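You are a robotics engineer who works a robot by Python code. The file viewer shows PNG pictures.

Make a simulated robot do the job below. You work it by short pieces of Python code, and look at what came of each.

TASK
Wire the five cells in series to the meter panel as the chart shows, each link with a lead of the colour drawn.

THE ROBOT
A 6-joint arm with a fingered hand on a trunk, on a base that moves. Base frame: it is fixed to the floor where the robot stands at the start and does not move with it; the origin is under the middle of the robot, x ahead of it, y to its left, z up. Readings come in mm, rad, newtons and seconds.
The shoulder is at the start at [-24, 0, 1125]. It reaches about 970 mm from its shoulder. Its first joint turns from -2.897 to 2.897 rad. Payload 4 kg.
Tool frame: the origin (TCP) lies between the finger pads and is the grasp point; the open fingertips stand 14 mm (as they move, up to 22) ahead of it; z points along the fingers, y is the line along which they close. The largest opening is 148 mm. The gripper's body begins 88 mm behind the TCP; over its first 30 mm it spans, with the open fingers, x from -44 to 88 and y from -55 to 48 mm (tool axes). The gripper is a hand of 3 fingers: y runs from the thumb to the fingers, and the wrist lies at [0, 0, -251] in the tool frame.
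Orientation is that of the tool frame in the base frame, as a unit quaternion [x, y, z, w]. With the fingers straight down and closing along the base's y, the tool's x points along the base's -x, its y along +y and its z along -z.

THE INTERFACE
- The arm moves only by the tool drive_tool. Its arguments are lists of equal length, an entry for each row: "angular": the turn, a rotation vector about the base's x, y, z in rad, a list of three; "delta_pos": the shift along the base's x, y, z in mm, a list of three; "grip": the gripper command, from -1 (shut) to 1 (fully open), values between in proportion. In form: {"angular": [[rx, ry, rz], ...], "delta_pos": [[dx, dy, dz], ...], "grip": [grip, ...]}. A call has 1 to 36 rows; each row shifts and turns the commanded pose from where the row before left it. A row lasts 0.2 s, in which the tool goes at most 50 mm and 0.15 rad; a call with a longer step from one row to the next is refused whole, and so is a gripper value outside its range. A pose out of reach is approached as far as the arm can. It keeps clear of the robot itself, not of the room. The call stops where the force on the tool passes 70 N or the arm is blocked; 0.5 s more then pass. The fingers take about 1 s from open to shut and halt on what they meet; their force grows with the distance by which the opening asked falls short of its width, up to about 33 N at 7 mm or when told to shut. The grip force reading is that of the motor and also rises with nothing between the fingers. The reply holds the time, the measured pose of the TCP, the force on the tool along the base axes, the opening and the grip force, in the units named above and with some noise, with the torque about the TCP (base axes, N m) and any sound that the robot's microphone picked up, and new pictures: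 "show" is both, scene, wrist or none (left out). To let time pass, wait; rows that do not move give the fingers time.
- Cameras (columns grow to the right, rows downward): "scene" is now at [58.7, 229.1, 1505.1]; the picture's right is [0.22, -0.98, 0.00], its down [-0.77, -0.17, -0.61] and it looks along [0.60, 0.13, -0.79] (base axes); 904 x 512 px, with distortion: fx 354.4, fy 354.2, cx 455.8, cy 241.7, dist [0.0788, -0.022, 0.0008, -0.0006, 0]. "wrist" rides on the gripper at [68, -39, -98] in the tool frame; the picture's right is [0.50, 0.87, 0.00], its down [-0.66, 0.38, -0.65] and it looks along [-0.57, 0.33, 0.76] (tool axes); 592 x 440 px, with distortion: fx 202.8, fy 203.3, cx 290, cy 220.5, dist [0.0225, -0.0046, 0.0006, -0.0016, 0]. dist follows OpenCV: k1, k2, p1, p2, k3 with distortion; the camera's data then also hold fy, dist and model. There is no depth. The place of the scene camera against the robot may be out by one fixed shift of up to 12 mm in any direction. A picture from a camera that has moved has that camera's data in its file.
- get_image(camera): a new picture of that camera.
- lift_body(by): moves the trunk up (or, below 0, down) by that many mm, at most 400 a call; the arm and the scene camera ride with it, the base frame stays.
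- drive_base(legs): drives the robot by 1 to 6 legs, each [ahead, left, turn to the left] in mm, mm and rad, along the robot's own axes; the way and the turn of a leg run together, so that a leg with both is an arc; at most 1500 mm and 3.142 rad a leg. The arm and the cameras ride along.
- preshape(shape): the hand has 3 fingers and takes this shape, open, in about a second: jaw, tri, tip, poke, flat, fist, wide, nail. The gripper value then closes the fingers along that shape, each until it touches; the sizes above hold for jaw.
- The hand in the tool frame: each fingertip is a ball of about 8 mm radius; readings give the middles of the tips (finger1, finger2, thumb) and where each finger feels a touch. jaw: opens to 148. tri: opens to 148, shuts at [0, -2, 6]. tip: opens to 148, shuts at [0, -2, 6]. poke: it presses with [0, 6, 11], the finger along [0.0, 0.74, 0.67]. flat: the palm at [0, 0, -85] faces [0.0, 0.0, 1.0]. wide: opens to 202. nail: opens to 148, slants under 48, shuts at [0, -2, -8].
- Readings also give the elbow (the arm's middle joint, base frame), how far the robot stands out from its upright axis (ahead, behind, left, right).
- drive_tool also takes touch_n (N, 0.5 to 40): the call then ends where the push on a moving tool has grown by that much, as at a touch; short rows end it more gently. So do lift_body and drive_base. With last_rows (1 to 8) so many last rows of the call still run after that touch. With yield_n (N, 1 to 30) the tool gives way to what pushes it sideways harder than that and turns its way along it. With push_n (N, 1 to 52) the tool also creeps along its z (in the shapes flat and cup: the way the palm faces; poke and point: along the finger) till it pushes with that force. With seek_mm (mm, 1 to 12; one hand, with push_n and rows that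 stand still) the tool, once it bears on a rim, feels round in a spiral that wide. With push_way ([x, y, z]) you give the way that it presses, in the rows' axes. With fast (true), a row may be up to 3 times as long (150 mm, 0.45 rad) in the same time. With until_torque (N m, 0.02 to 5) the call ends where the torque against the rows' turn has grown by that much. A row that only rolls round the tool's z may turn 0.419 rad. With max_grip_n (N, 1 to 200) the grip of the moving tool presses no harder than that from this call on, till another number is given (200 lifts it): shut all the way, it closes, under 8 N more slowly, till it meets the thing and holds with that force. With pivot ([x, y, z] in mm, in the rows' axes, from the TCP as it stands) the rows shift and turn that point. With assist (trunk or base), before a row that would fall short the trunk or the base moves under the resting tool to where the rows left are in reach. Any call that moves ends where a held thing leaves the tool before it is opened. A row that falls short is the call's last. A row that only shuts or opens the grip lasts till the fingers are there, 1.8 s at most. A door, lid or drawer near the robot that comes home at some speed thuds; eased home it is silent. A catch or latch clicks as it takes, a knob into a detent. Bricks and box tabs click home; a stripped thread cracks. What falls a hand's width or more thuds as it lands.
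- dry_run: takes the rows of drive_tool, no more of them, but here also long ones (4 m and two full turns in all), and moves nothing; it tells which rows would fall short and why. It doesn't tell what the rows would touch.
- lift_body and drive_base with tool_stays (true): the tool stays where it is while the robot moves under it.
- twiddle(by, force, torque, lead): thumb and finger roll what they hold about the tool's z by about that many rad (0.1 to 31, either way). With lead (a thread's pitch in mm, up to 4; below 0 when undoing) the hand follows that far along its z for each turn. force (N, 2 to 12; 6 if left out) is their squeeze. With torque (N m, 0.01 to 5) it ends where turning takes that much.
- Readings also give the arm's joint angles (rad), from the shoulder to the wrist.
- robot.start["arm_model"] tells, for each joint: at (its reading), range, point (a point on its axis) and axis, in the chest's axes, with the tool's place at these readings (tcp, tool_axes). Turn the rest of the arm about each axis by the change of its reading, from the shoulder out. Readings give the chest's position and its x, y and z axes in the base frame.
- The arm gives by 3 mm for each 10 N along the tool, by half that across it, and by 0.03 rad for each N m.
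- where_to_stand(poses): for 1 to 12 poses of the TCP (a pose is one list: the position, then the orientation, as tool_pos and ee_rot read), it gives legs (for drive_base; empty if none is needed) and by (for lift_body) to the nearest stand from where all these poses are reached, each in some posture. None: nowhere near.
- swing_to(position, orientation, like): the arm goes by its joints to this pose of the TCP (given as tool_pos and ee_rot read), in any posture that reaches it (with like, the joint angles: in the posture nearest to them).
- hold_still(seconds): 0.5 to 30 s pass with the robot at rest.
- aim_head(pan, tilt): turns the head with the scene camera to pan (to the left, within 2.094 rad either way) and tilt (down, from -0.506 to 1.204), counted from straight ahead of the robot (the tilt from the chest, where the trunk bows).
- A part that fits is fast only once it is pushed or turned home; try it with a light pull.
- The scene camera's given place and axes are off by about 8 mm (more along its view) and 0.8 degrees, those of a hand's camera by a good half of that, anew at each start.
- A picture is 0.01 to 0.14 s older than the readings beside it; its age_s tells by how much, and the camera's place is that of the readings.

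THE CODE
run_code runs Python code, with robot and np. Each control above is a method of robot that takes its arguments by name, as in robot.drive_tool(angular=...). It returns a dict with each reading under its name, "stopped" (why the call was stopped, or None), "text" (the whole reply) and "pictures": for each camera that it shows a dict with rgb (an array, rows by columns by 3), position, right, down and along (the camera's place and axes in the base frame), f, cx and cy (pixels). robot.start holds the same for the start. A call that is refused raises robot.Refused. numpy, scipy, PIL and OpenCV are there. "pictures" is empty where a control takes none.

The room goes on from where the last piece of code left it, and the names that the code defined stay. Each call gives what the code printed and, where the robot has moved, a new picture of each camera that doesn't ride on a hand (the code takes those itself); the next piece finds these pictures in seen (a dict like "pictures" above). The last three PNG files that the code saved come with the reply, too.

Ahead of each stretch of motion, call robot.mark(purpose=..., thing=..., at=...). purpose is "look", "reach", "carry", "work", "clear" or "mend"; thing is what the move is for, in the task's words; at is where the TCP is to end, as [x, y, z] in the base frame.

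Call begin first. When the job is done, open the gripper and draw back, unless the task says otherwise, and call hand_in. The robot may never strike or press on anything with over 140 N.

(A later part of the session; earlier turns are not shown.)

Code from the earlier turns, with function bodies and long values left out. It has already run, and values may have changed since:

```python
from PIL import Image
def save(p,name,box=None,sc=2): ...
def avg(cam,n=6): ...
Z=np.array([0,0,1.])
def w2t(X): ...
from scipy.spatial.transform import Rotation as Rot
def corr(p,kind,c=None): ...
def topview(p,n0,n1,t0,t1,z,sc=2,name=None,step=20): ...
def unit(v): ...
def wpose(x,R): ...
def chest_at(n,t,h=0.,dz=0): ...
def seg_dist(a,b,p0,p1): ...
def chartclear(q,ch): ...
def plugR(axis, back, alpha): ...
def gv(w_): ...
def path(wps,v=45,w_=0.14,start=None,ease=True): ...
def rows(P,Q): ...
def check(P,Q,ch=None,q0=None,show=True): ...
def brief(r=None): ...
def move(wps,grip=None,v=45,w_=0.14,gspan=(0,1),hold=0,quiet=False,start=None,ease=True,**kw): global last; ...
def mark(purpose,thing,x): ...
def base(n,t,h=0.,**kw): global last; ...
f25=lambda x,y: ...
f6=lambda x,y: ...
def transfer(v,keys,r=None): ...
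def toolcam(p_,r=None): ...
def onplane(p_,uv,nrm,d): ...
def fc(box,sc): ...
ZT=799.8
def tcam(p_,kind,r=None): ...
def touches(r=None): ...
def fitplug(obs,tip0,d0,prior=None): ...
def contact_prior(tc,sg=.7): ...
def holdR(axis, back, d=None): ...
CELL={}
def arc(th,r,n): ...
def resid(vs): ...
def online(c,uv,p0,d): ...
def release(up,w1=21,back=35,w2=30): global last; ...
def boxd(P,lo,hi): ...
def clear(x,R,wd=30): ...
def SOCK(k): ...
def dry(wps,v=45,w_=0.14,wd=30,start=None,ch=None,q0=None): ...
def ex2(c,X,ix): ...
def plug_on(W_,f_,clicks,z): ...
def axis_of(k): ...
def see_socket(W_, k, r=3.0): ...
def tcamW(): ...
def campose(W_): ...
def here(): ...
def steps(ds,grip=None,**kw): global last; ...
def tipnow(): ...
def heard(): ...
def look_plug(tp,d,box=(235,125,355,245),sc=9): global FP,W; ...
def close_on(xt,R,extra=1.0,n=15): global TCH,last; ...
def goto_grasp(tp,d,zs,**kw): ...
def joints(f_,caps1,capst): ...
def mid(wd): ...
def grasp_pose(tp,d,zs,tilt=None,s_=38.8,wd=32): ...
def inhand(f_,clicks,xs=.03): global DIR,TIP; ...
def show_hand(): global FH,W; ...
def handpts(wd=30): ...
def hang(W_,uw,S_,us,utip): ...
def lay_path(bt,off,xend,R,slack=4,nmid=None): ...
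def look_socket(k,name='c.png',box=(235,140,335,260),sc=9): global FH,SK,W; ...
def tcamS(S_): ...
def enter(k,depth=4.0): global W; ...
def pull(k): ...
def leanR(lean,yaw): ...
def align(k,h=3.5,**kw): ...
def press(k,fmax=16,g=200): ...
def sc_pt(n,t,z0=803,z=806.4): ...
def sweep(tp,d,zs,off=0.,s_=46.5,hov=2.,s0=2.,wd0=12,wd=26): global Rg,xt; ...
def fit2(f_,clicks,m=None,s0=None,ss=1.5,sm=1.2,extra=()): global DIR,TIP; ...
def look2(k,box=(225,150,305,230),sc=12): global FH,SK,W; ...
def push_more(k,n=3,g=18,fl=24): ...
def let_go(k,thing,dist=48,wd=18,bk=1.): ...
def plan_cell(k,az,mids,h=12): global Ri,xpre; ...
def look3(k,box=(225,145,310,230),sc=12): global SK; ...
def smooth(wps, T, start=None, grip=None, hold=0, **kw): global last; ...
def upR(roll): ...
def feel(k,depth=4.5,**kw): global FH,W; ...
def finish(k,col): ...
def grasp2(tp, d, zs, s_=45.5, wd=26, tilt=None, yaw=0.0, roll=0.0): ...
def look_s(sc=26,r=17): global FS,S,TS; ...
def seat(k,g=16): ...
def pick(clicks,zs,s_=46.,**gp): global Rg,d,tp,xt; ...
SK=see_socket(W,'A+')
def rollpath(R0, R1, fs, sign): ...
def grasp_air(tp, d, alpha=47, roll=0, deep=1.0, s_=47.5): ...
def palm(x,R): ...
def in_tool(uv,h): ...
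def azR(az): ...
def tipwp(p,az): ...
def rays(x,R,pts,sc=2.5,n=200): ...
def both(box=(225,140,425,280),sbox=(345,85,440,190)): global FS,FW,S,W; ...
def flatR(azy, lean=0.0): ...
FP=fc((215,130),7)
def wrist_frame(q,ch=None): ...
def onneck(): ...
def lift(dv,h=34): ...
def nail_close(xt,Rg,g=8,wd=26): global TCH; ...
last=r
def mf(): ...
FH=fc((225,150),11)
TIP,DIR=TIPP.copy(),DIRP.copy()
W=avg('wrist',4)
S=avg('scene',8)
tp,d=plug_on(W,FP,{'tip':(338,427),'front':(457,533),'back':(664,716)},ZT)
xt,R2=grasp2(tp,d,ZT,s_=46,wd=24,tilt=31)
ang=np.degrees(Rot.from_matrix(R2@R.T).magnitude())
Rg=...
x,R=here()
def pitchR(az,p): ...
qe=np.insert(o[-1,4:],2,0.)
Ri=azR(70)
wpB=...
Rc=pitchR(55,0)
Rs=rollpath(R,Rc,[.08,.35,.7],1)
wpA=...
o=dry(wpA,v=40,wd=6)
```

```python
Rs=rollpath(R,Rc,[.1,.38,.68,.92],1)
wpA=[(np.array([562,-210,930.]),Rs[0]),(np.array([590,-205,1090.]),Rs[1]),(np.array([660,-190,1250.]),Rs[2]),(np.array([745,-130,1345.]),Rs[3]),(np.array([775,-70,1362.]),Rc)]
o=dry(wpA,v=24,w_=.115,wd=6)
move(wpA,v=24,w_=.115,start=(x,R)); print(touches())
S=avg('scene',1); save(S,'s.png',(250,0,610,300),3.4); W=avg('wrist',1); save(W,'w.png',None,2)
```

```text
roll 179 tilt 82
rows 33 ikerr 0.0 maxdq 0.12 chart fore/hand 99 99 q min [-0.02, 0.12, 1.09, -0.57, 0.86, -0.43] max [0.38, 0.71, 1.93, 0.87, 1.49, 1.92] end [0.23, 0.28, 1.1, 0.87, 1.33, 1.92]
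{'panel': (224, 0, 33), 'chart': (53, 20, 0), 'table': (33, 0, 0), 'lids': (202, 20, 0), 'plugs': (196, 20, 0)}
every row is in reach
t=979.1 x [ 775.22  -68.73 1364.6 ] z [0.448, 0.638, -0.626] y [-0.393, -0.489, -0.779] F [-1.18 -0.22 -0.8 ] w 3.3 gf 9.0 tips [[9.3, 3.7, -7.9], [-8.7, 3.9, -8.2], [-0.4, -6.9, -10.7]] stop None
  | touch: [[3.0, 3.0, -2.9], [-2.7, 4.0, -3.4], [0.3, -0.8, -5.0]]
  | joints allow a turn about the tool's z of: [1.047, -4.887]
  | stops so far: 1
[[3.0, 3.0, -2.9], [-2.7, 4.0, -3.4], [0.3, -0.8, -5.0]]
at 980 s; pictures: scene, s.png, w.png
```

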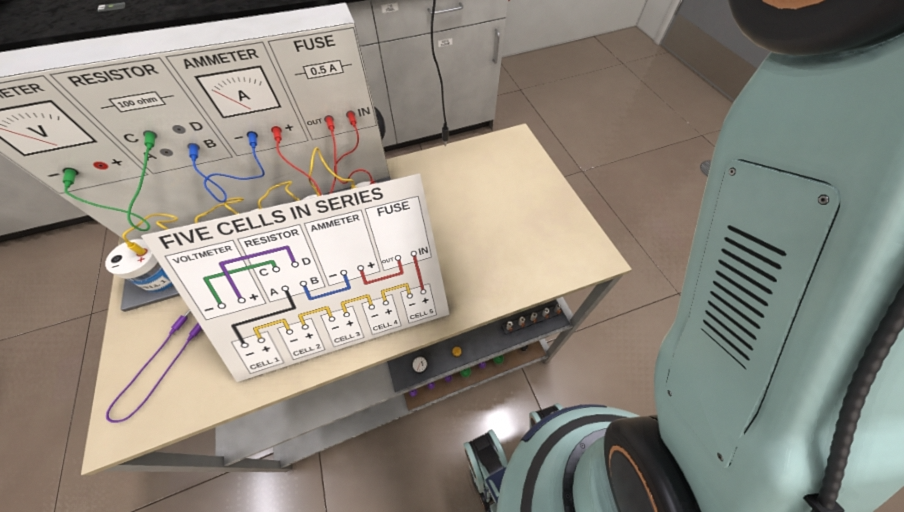

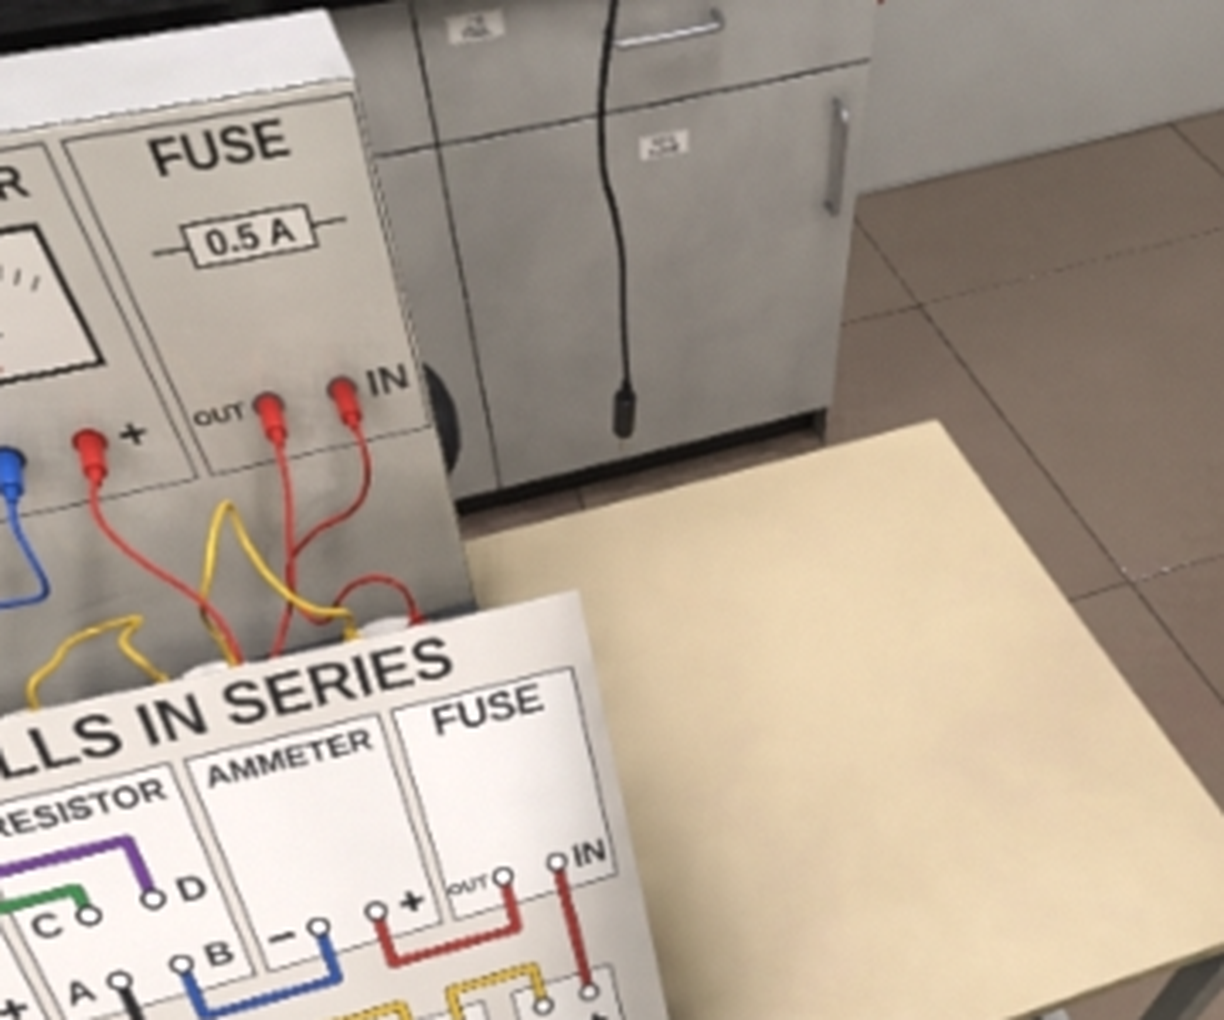

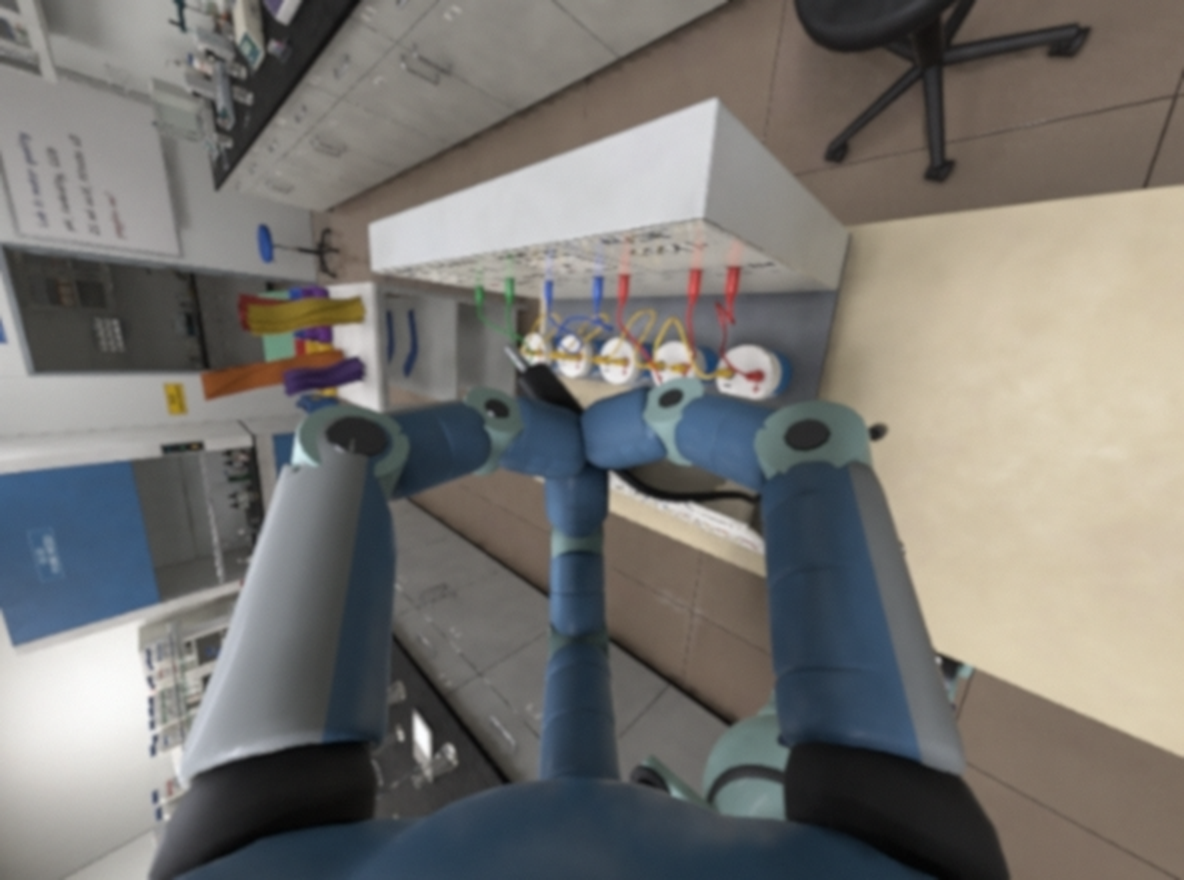

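```python
base(181,522); print(touches()); show_hand(); x,R=here()
Rl=pitchR(80,0); Ri=azR(90)
wpB=[(np.array([685,590,1325.]),pitchR(65,0)),(np.array([612,602,1245.]),Rl),(np.array([603,604,1184.]),Rl)]
wpC=[(np.array([605,604,1160.]),Rl),(np.array([625,600,1145.]),Rl),(np.array([675,585,1105.]),pitchR(85,22)),(np.array([735,555,1040.]),pitchR(90,55)),(np.array([770,536,982.]),pitchR(90,85)),(CELL['1-']+[0,0,9]-Ri@TIP,Ri)]
o=dry(wpB+wpC,v=30,wd=6)
```

```text
t=988.7 x [ 780.16  584.96 1364.  ] z [0.439, 0.643, -0.627] y [-0.387, -0.494, -0.779] F [ 0.16  0.26 -0.9 ] w 3.3 gf 8.6 tips [[9.3, 3.7, -7.9], [-8.7, 3.9, -8.2], [-0.4, -6.9, -10.7]] stop None
  | touch: [[3.2, 2.5, -3.0], [-3.8, 4.3, -2.6], [-0.4, -0.9, -5.1]]
  | stops so far: 1
base [177.11 527.56   0.  ] 0.002 [647.0, 276.0, 351.0, 260.0]
[[3.2, 2.5, -3.0], [-3.8, 4.3, -2.6], [-0.4, -0.9, -5.1]]
rows 24 ikerr 0.0 maxdq 0.16 chart fore/hand 256 196 q min [-0.25, 0.03, 1.09, -0.72, 1.12, 1.04] max [0.31, 0.86, 1.93, 0.97, 1.44, 2.2] end [-0.25, 0.86, 1.18, -0.72, 1.28, 2.2]
{'panel': (40, 15, 24), 'chart': (146, 7, 18), 'table': (134, 11, 24), 'lids': (37, 11, 24), 'plugs': (24, 2, 23)}
every row is in reach
at 990 s; pictures: scene, c.png
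```

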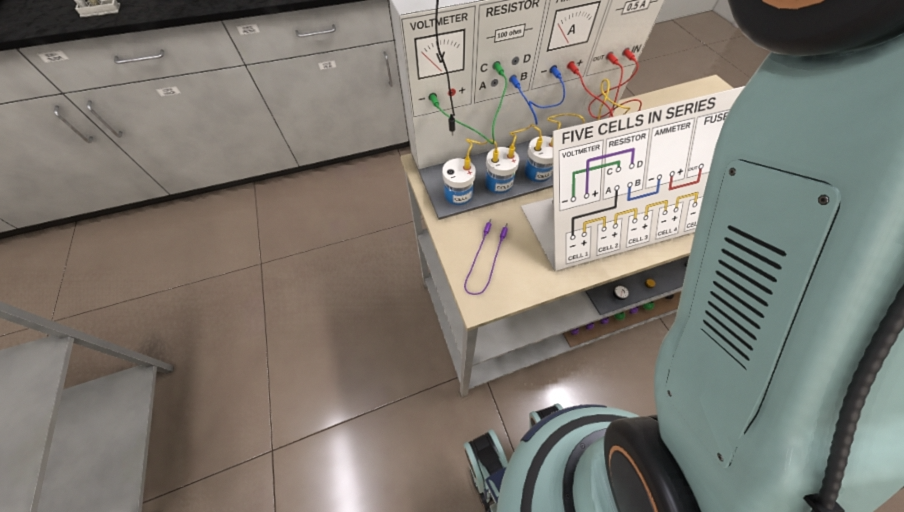

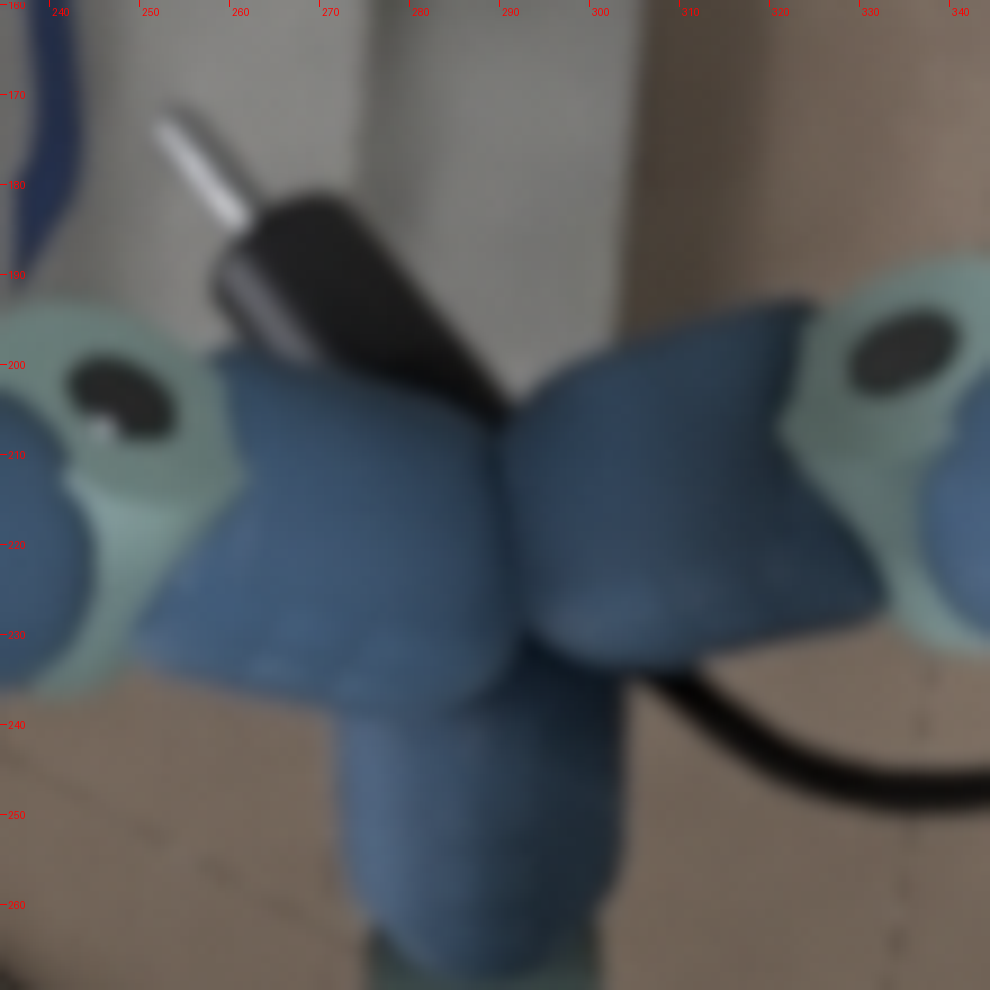

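```python
fit2(FH,{'tip':(163,112),'front':(277,250)},s0=47.5,ss=.8); Ri=azR(90); Rl=pitchR(80,0)
wpB=[(np.array([685,590,1325.]),pitchR(65,0)),(np.array([612,602,1245.]),Rl),(np.array([603,604,1184.]),Rl)]
smooth(wpB,5.0,start=here(),hold=1)
ims=[]
for i in range(6):
    S=avg('scene',1); ims.append(S['rgb'][200:320,400:520]); avg('wrist',1)
Image.fromarray(np.vstack([np.hstack(ims[:3]),np.hstack(ims[3:])])).resize((1440,960),Image.BICUBIC).save('s.png'); W=avg('wrist',1); save(W,'w.png',None,2)
```

```text
tip [ -1.42 -28.27  32.29] dir [-0.023, -0.672, 0.74] alpha 42.3 res [ 0.1  0.1 -0.3 -0.4  0.  -0.1  0.1  0.1 -0.3] sd [0.72 0.36 1.1 ]
s 47.3
t=998.2 x [ 603.65  604.3  1185.3 ] z [0.133, 0.73, -0.67] y [-0.152, -0.653, -0.742] F [-0.5  -0.05 -0.7 ] w 3.3 gf 9.4 tips [[9.3, 3.7, -7.9], [-8.7, 3.9, -8.2], [-0.4, -6.9, -10.7]] stop None
  | touch: [[2.8, 3.3, -3.7], [-2.6, 3.8, -3.3], [0.1, -1.2, -5.0]]
  | joints allow a turn about the tool's z of: [1.745, -4.014]
  | stops so far: 1
at 1000 s; pictures: scene, s.png, w.png
```

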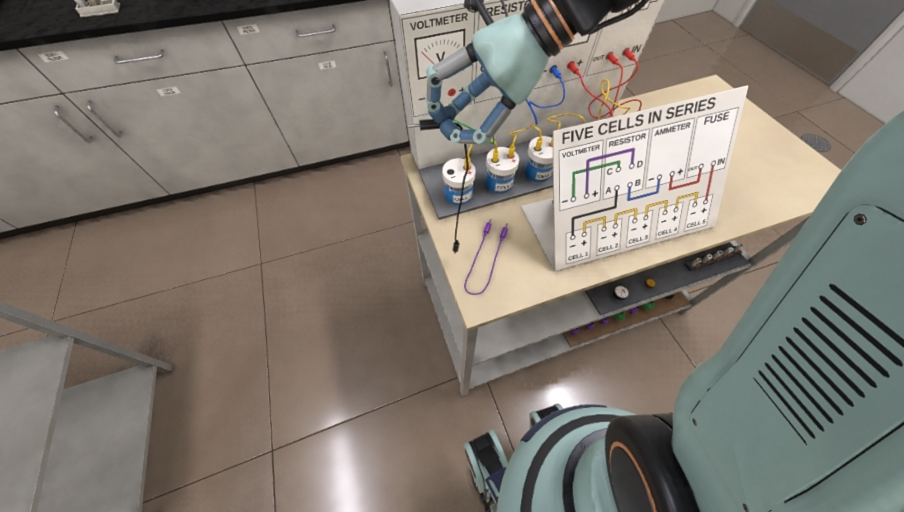

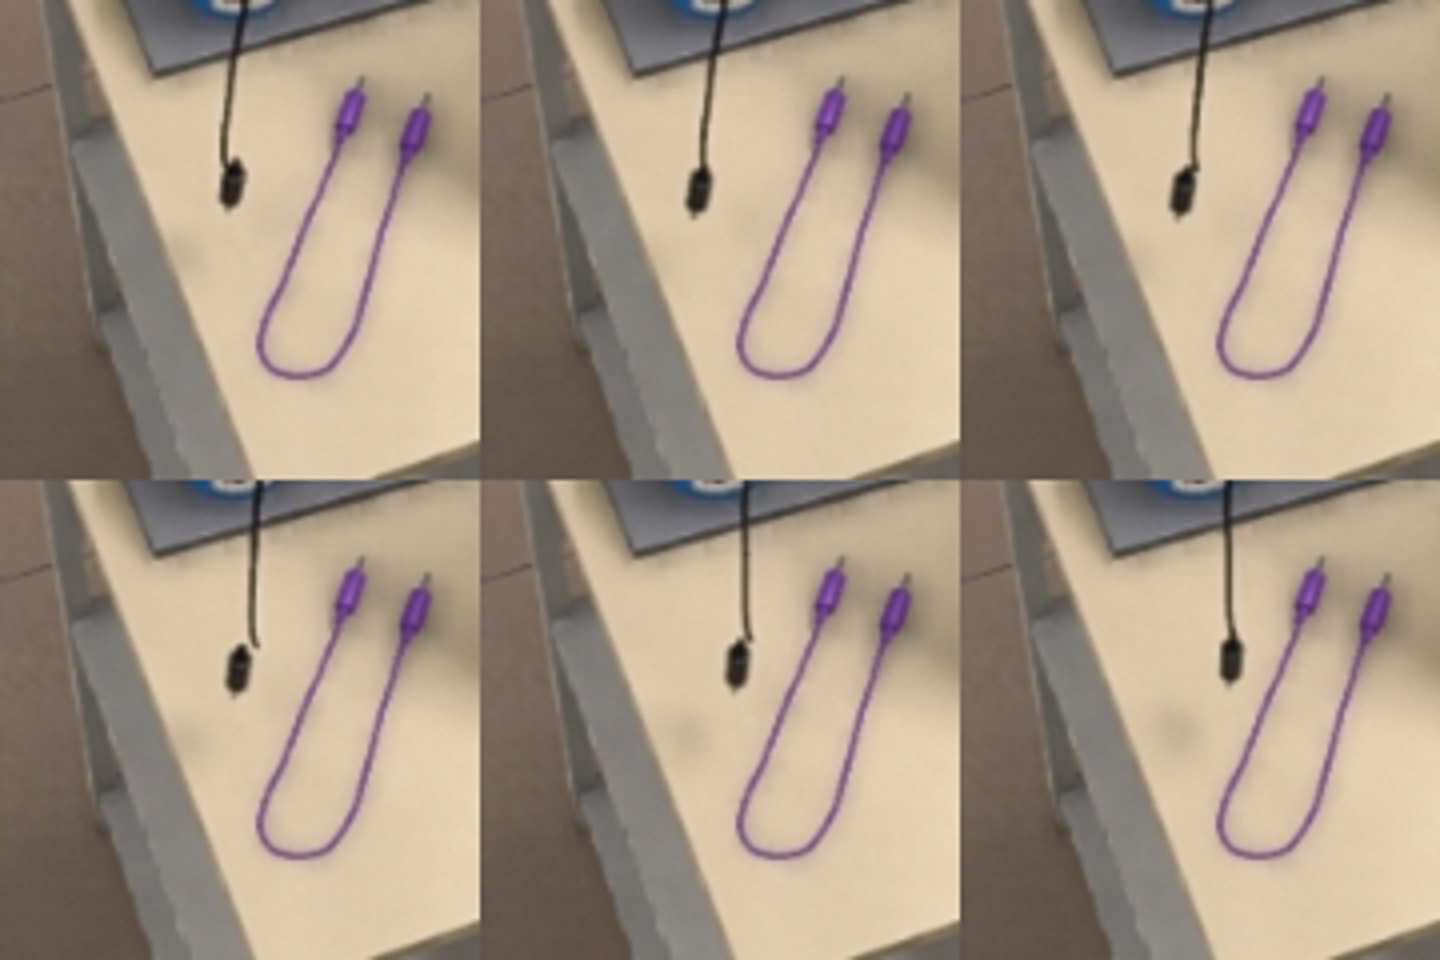

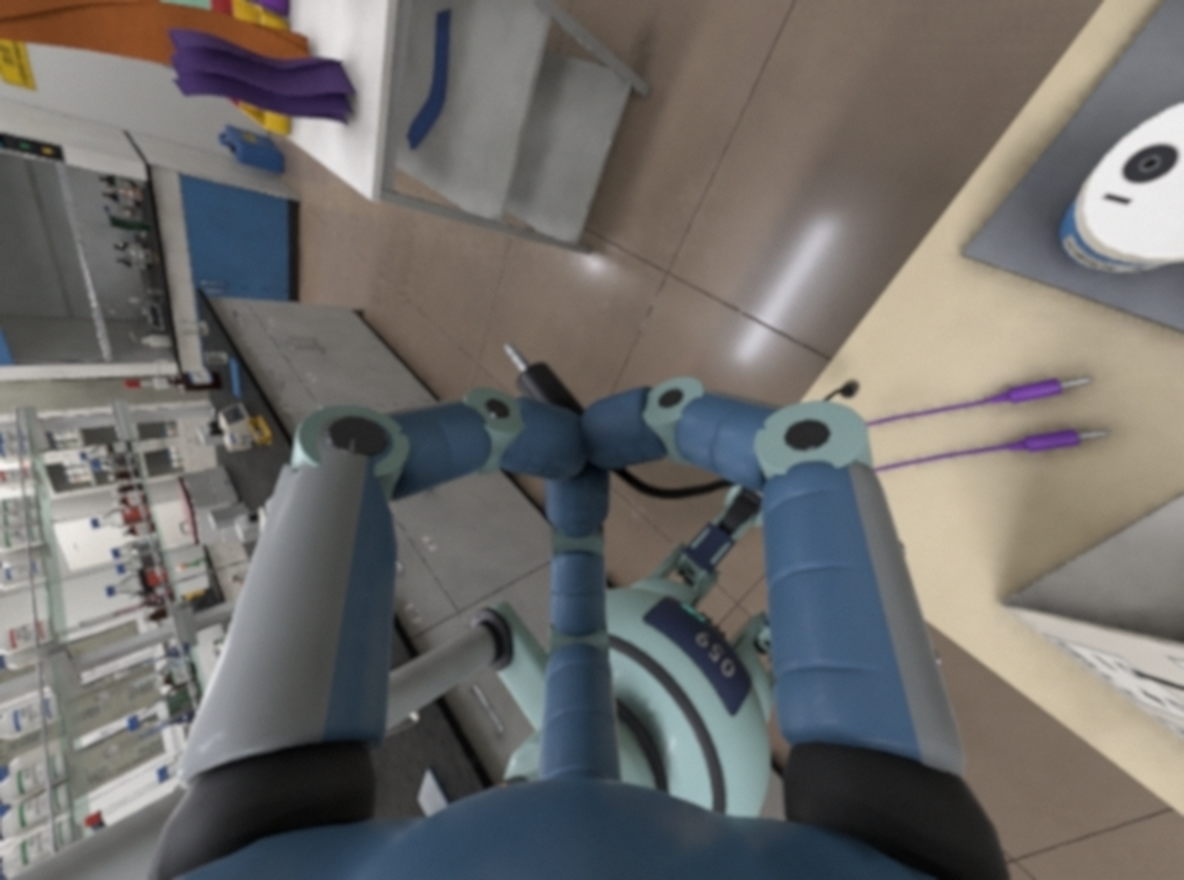

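```python
wpC=[(np.array([596,600,1157.]),Rl),(np.array([622,598,1140.]),Rl),(np.array([678,584,1103.]),pitchR(85,22)),(np.array([738,556,1040.]),pitchR(90,55)),(np.array([771,537,982.]),pitchR(90,85)),(CELL['1-']+[0,0,9]-Ri@TIP,Ri)]
o=dry(wpC,v=18,wd=6); move(wpC,v=18,start=here(),hold=1)
look3('1-'); save(W,'w.png',None,2); S=avg('scene',6); save(S,'s.png',(360,90,560,310),5)
```

```text
rows 20 ikerr 0.0 maxdq 0.14 chart fore/hand 263 200 q min [-0.27, 0.07, 1.16, -0.77, 1.13, 1.06] max [0.29, 0.88, 1.95, 0.93, 1.32, 2.21] end [-0.27, 0.88, 1.16, -0.77, 1.32, 2.21]
{'panel': (43, 15, 19), 'chart': (150, 7, 13), 'table': (134, 11, 20), 'lids': (37, 11, 20), 'plugs': (24, 2, 19)}
every row is in reach
t=1007.3 x [774.67 532.64 951.4 ] z [-0.0, -0.674, -0.739] y [-0.035, -0.739, 0.673] F [-1.05 -0.77  0.2 ] w 3.6 gf 9.1 tips [[9.3, 3.7, -7.9], [-8.2, 3.2, -8.7], [-0.4, -6.9, -10.7]] stop None
  | touch: [[2.9, 2.5, -3.5], [-3.6, 4.0, -4.2], [0.3, -0.2, -5.0]]
  | joints allow a turn about the tool's z of: [0.698, -5.236]
  | stops so far: 1
socket [774.7 530.2 900. ] off [-0.4 -0.8  0. ] [[2.9, 2.5, -3.5], [-3.6, 4.0, -4.2], [0.3, -0.2, -5.0]]
pred [[338.0, 330.0], [487.0, 510.0], [771.0, 852.0], [890.0, 995.0]] sock [[279.0, 241.0]] tip-SK [-0.32  0.67  7.76]
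at 1007 s; pictures: scene, c.png, w.png, s.png
```

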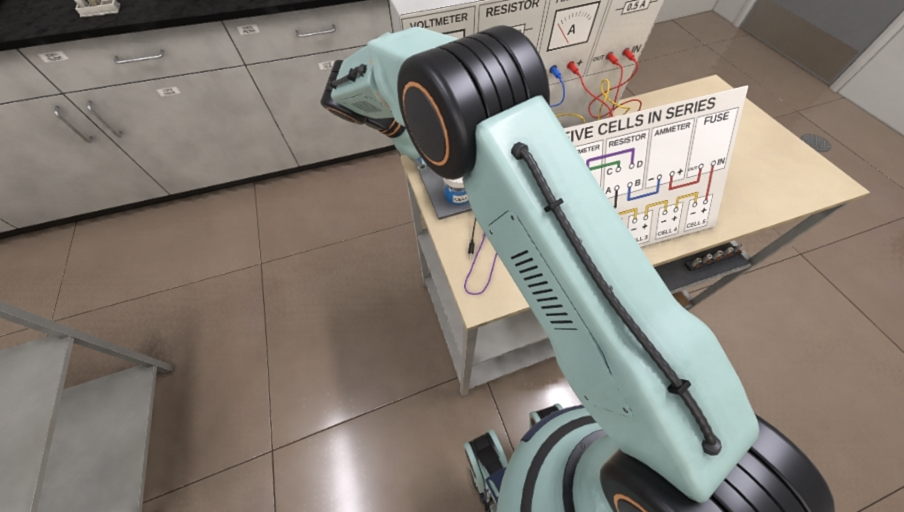

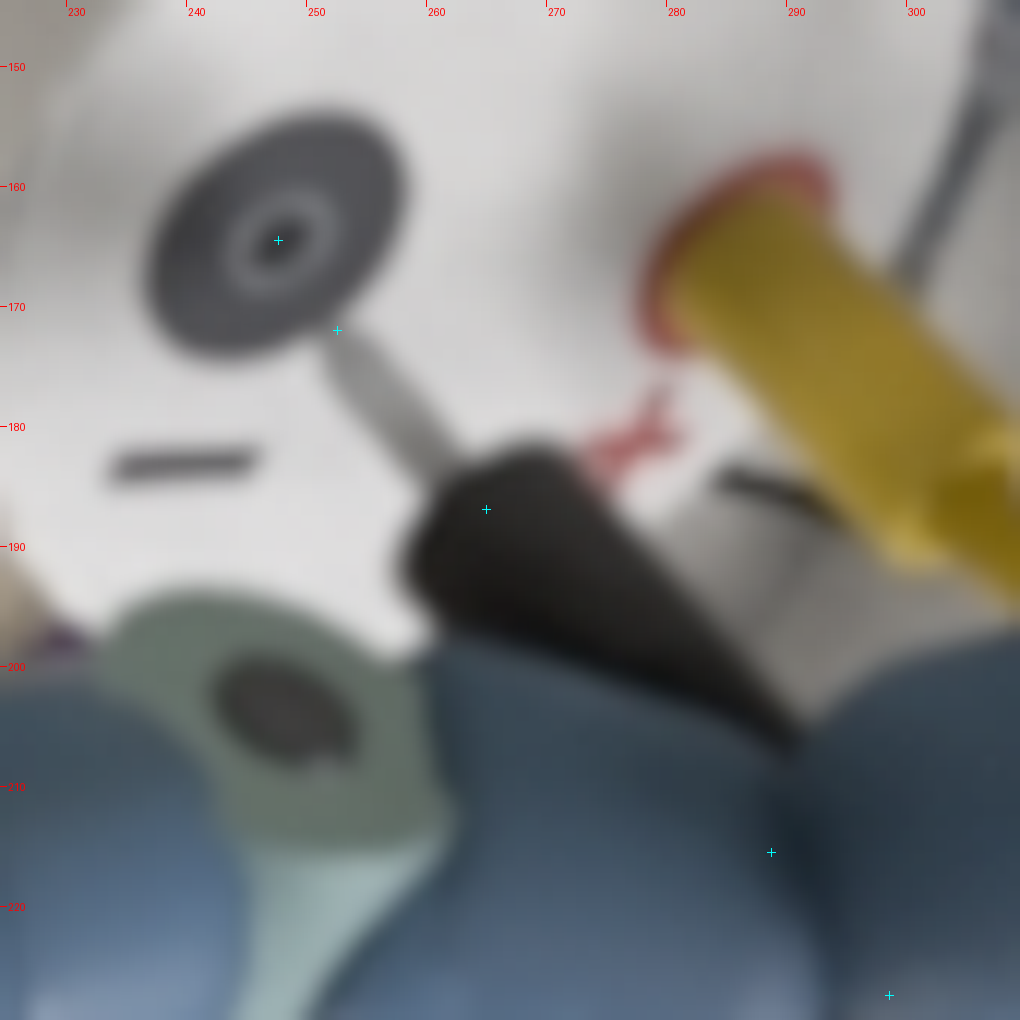

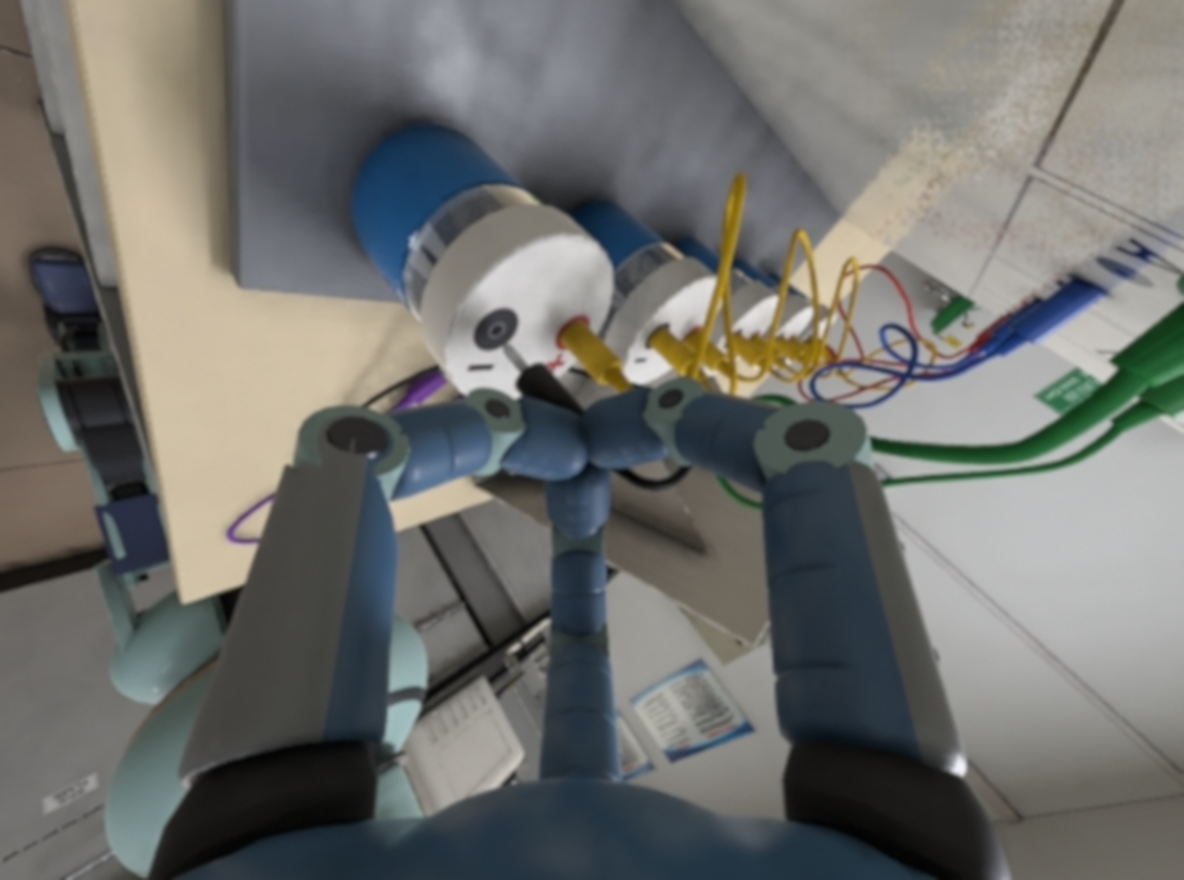

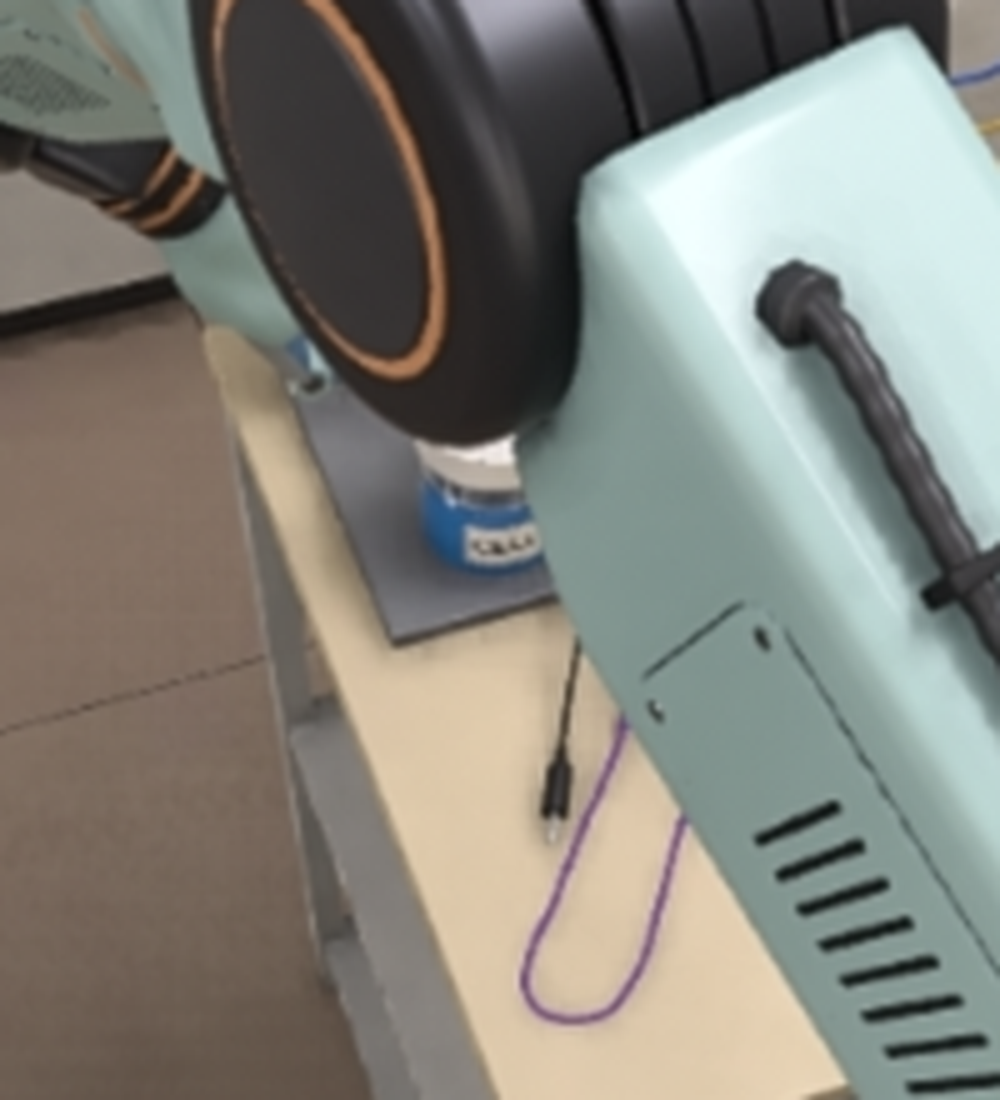

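```python
fit2(FH,{'tip':(333,328),'front':(486,515)},s0=47.5,ss=.8)
mark('work','black lead',SK-[0,0,15.5]-here()[1]@TIP); feel('1-')
```

```text
tip [ -0.82 -28.62  31.13] dir [-0.012, -0.676, 0.737] alpha 42.5 res [ 0.1  0.1 -0.3 -0.3 -0.  -0.1  0.1  0.1 -0.2] sd [0.72 0.36 1.11]
s 47.3
lat [-0.3  -1.69  0.  ] h 8.4
tip-socket [ 0.6   1.   -3.56] F [-0.53 -0.5   0.8 ] None [[2.5, 2.7, -3.6], [-2.7, 4.0, -2.4], [0.4, -2.0, -5.3]]
at 1010 s; pictures: scene, c.png
```

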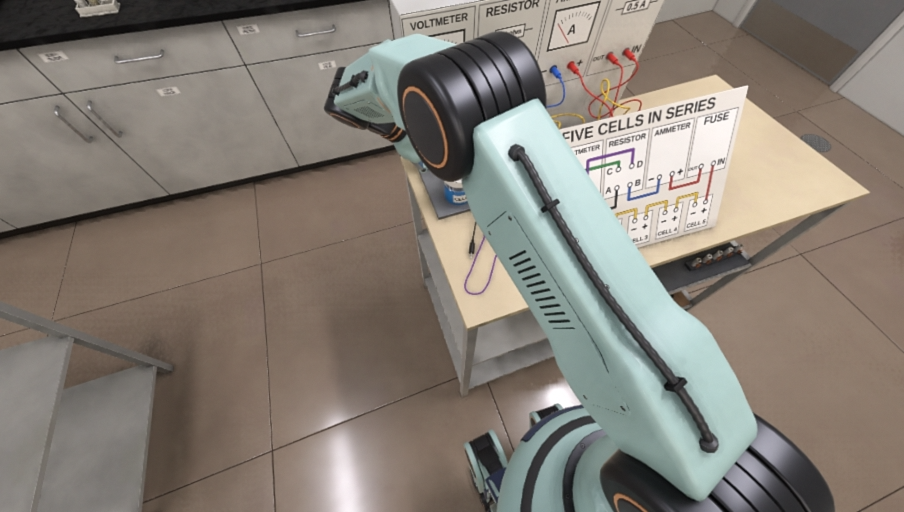

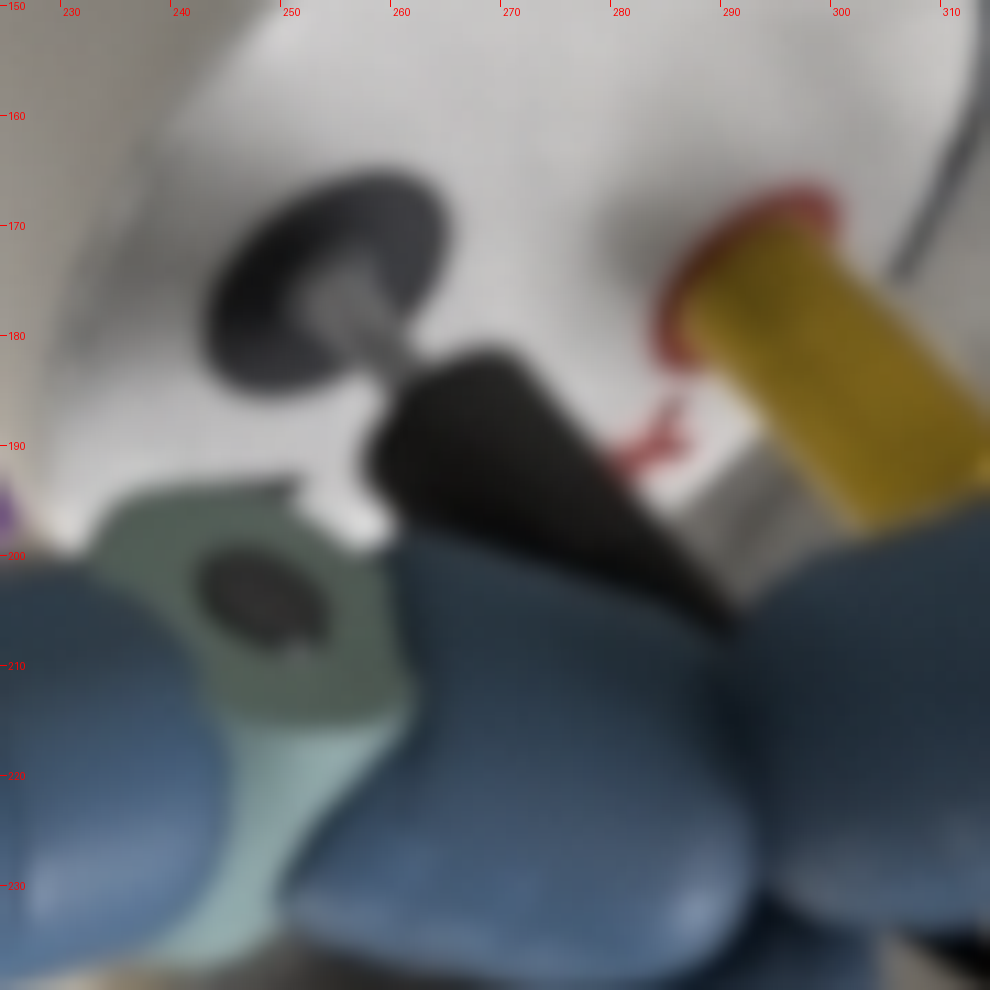

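```python
finish('1-','black'); S=avg('scene',10); topview(corr(S,'s'),500,760,440,630,806,4.2,'t.png'); W=avg('wrist',4); save(W,'c.png',None,2)
```

```text
depth 15.5 F [-0.13  0.55  7.8 ] None ['heard: snap'] [[3.1, 3.1, -2.7], [-3.6, 3.3, -2.8], None]
snap True
pull 3.8 N, moved 1.4 []
True
at 1013 s; pictures: scene, w.png, t.png, c.png
```

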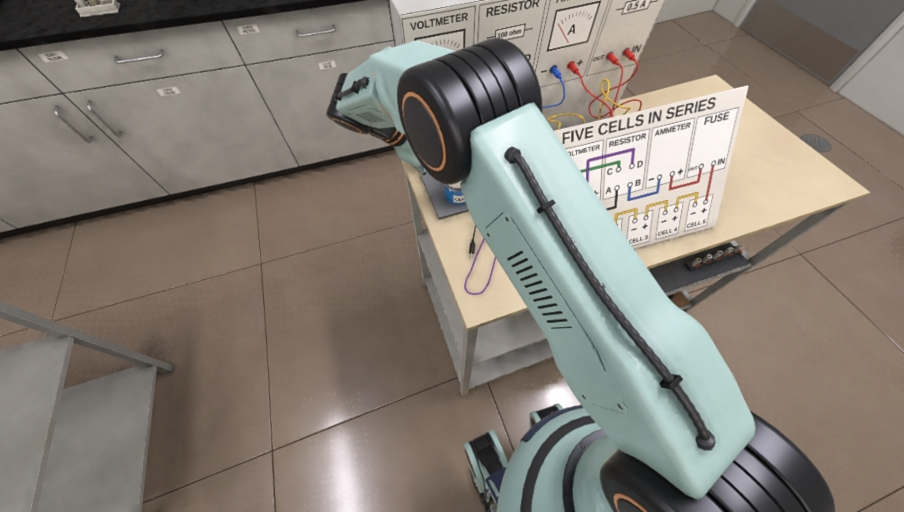

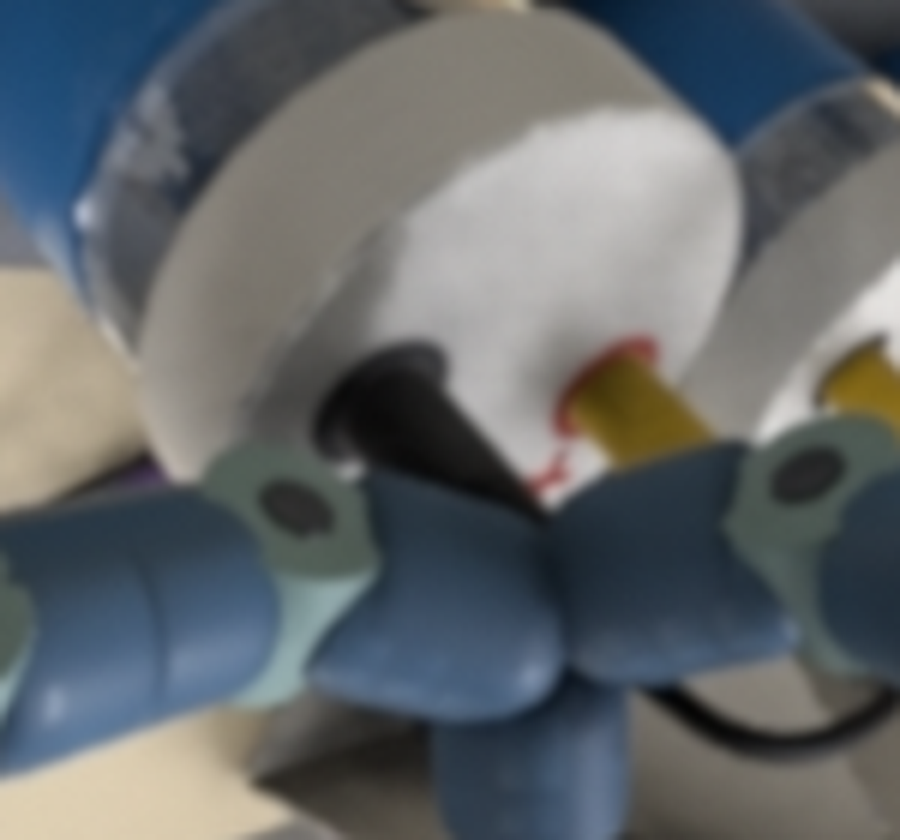

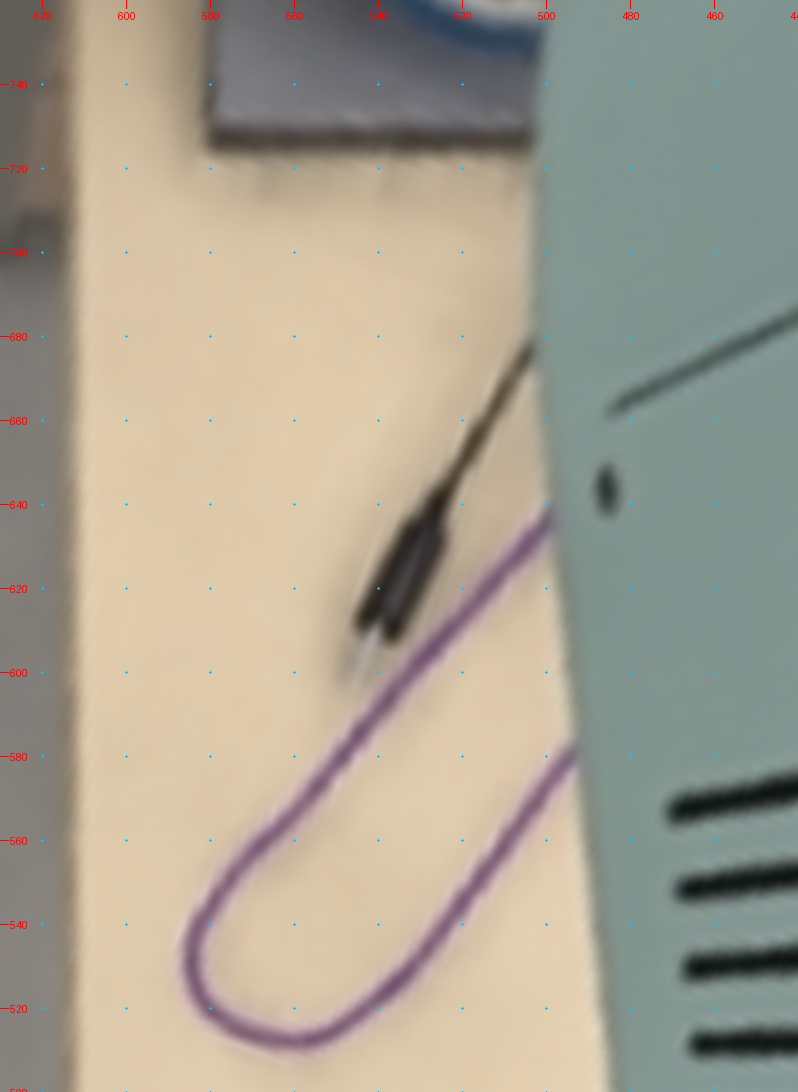

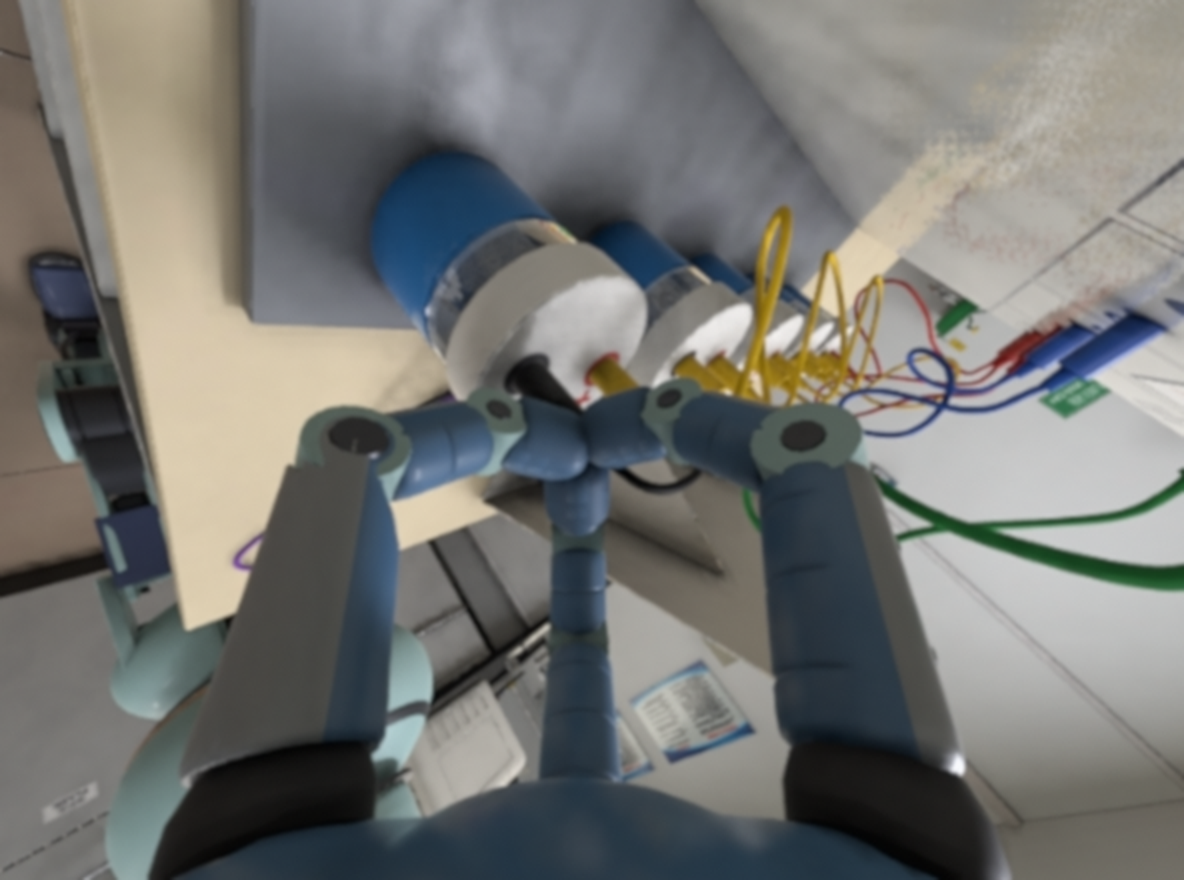

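```python
x,R=here(); tp=np.array([597,547,806.2]); d=unit(np.array([-.89,.45,0])); xs,Rg=grasp2(tp,d,ZT,s_=31,wd=24,tilt=30); print(xs,clear(xs,Rg,24))
dv=unit(Z-1.6*R[:,2]); Rs=rollpath(R,Rg,[.15,.55,.92],0)
wpa=[(np.array([735,585,975.]),Rs[0]),(np.array([655,575,940.]),Rs[1]),(np.array([610,548,870.]),Rs[2]),(xs+[-2,0,32],Rg),(xs+[0,0,17],Rg)]
o=dry([(x+dv*18,R),(x+dv*48,R)]+wpa+[(xs,Rg)],v=32,wd=24)
assert o[:,0].max()<1 and o[:,2].min()>55
w0=let_go('1-','black lead',48,wd=22,bk=1.6)
move(w0,v=16,quiet=True); print(touches(),last['stopped'],w2t(last['force'])); W=avg('wrist',3); save(W,'w.png',None,2)
```

```text
[613.14 538.84 805.94] {'panel': (119, 20), 'chart': (79, 20), 'table': (0, 0), 'lids': (29, 18), 'plugs': (42, 19)}
roll -76 tilt 61
rows 17 ikerr 0.0 maxdq 0.18 chart fore/hand 102 116 q min [-0.32, 0.64, 1.12, -0.77, 1.11, 0.23] max [0.09, 0.91, 1.61, 0.22, 1.39, 2.23] end [0.09, 0.91, 1.49, 0.22, 1.11, 0.23]
{'panel': (41, 15, 0), 'chart': (76, 20, 16), 'table': (0, 0, 17), 'lids': (13, 10, 0), 'plugs': (4, 5, 0)}
every row is in reach
[None, None, None] None [-0.02 -0.22 -0.1 ]
at 1016 s; pictures: scene, w.png
```

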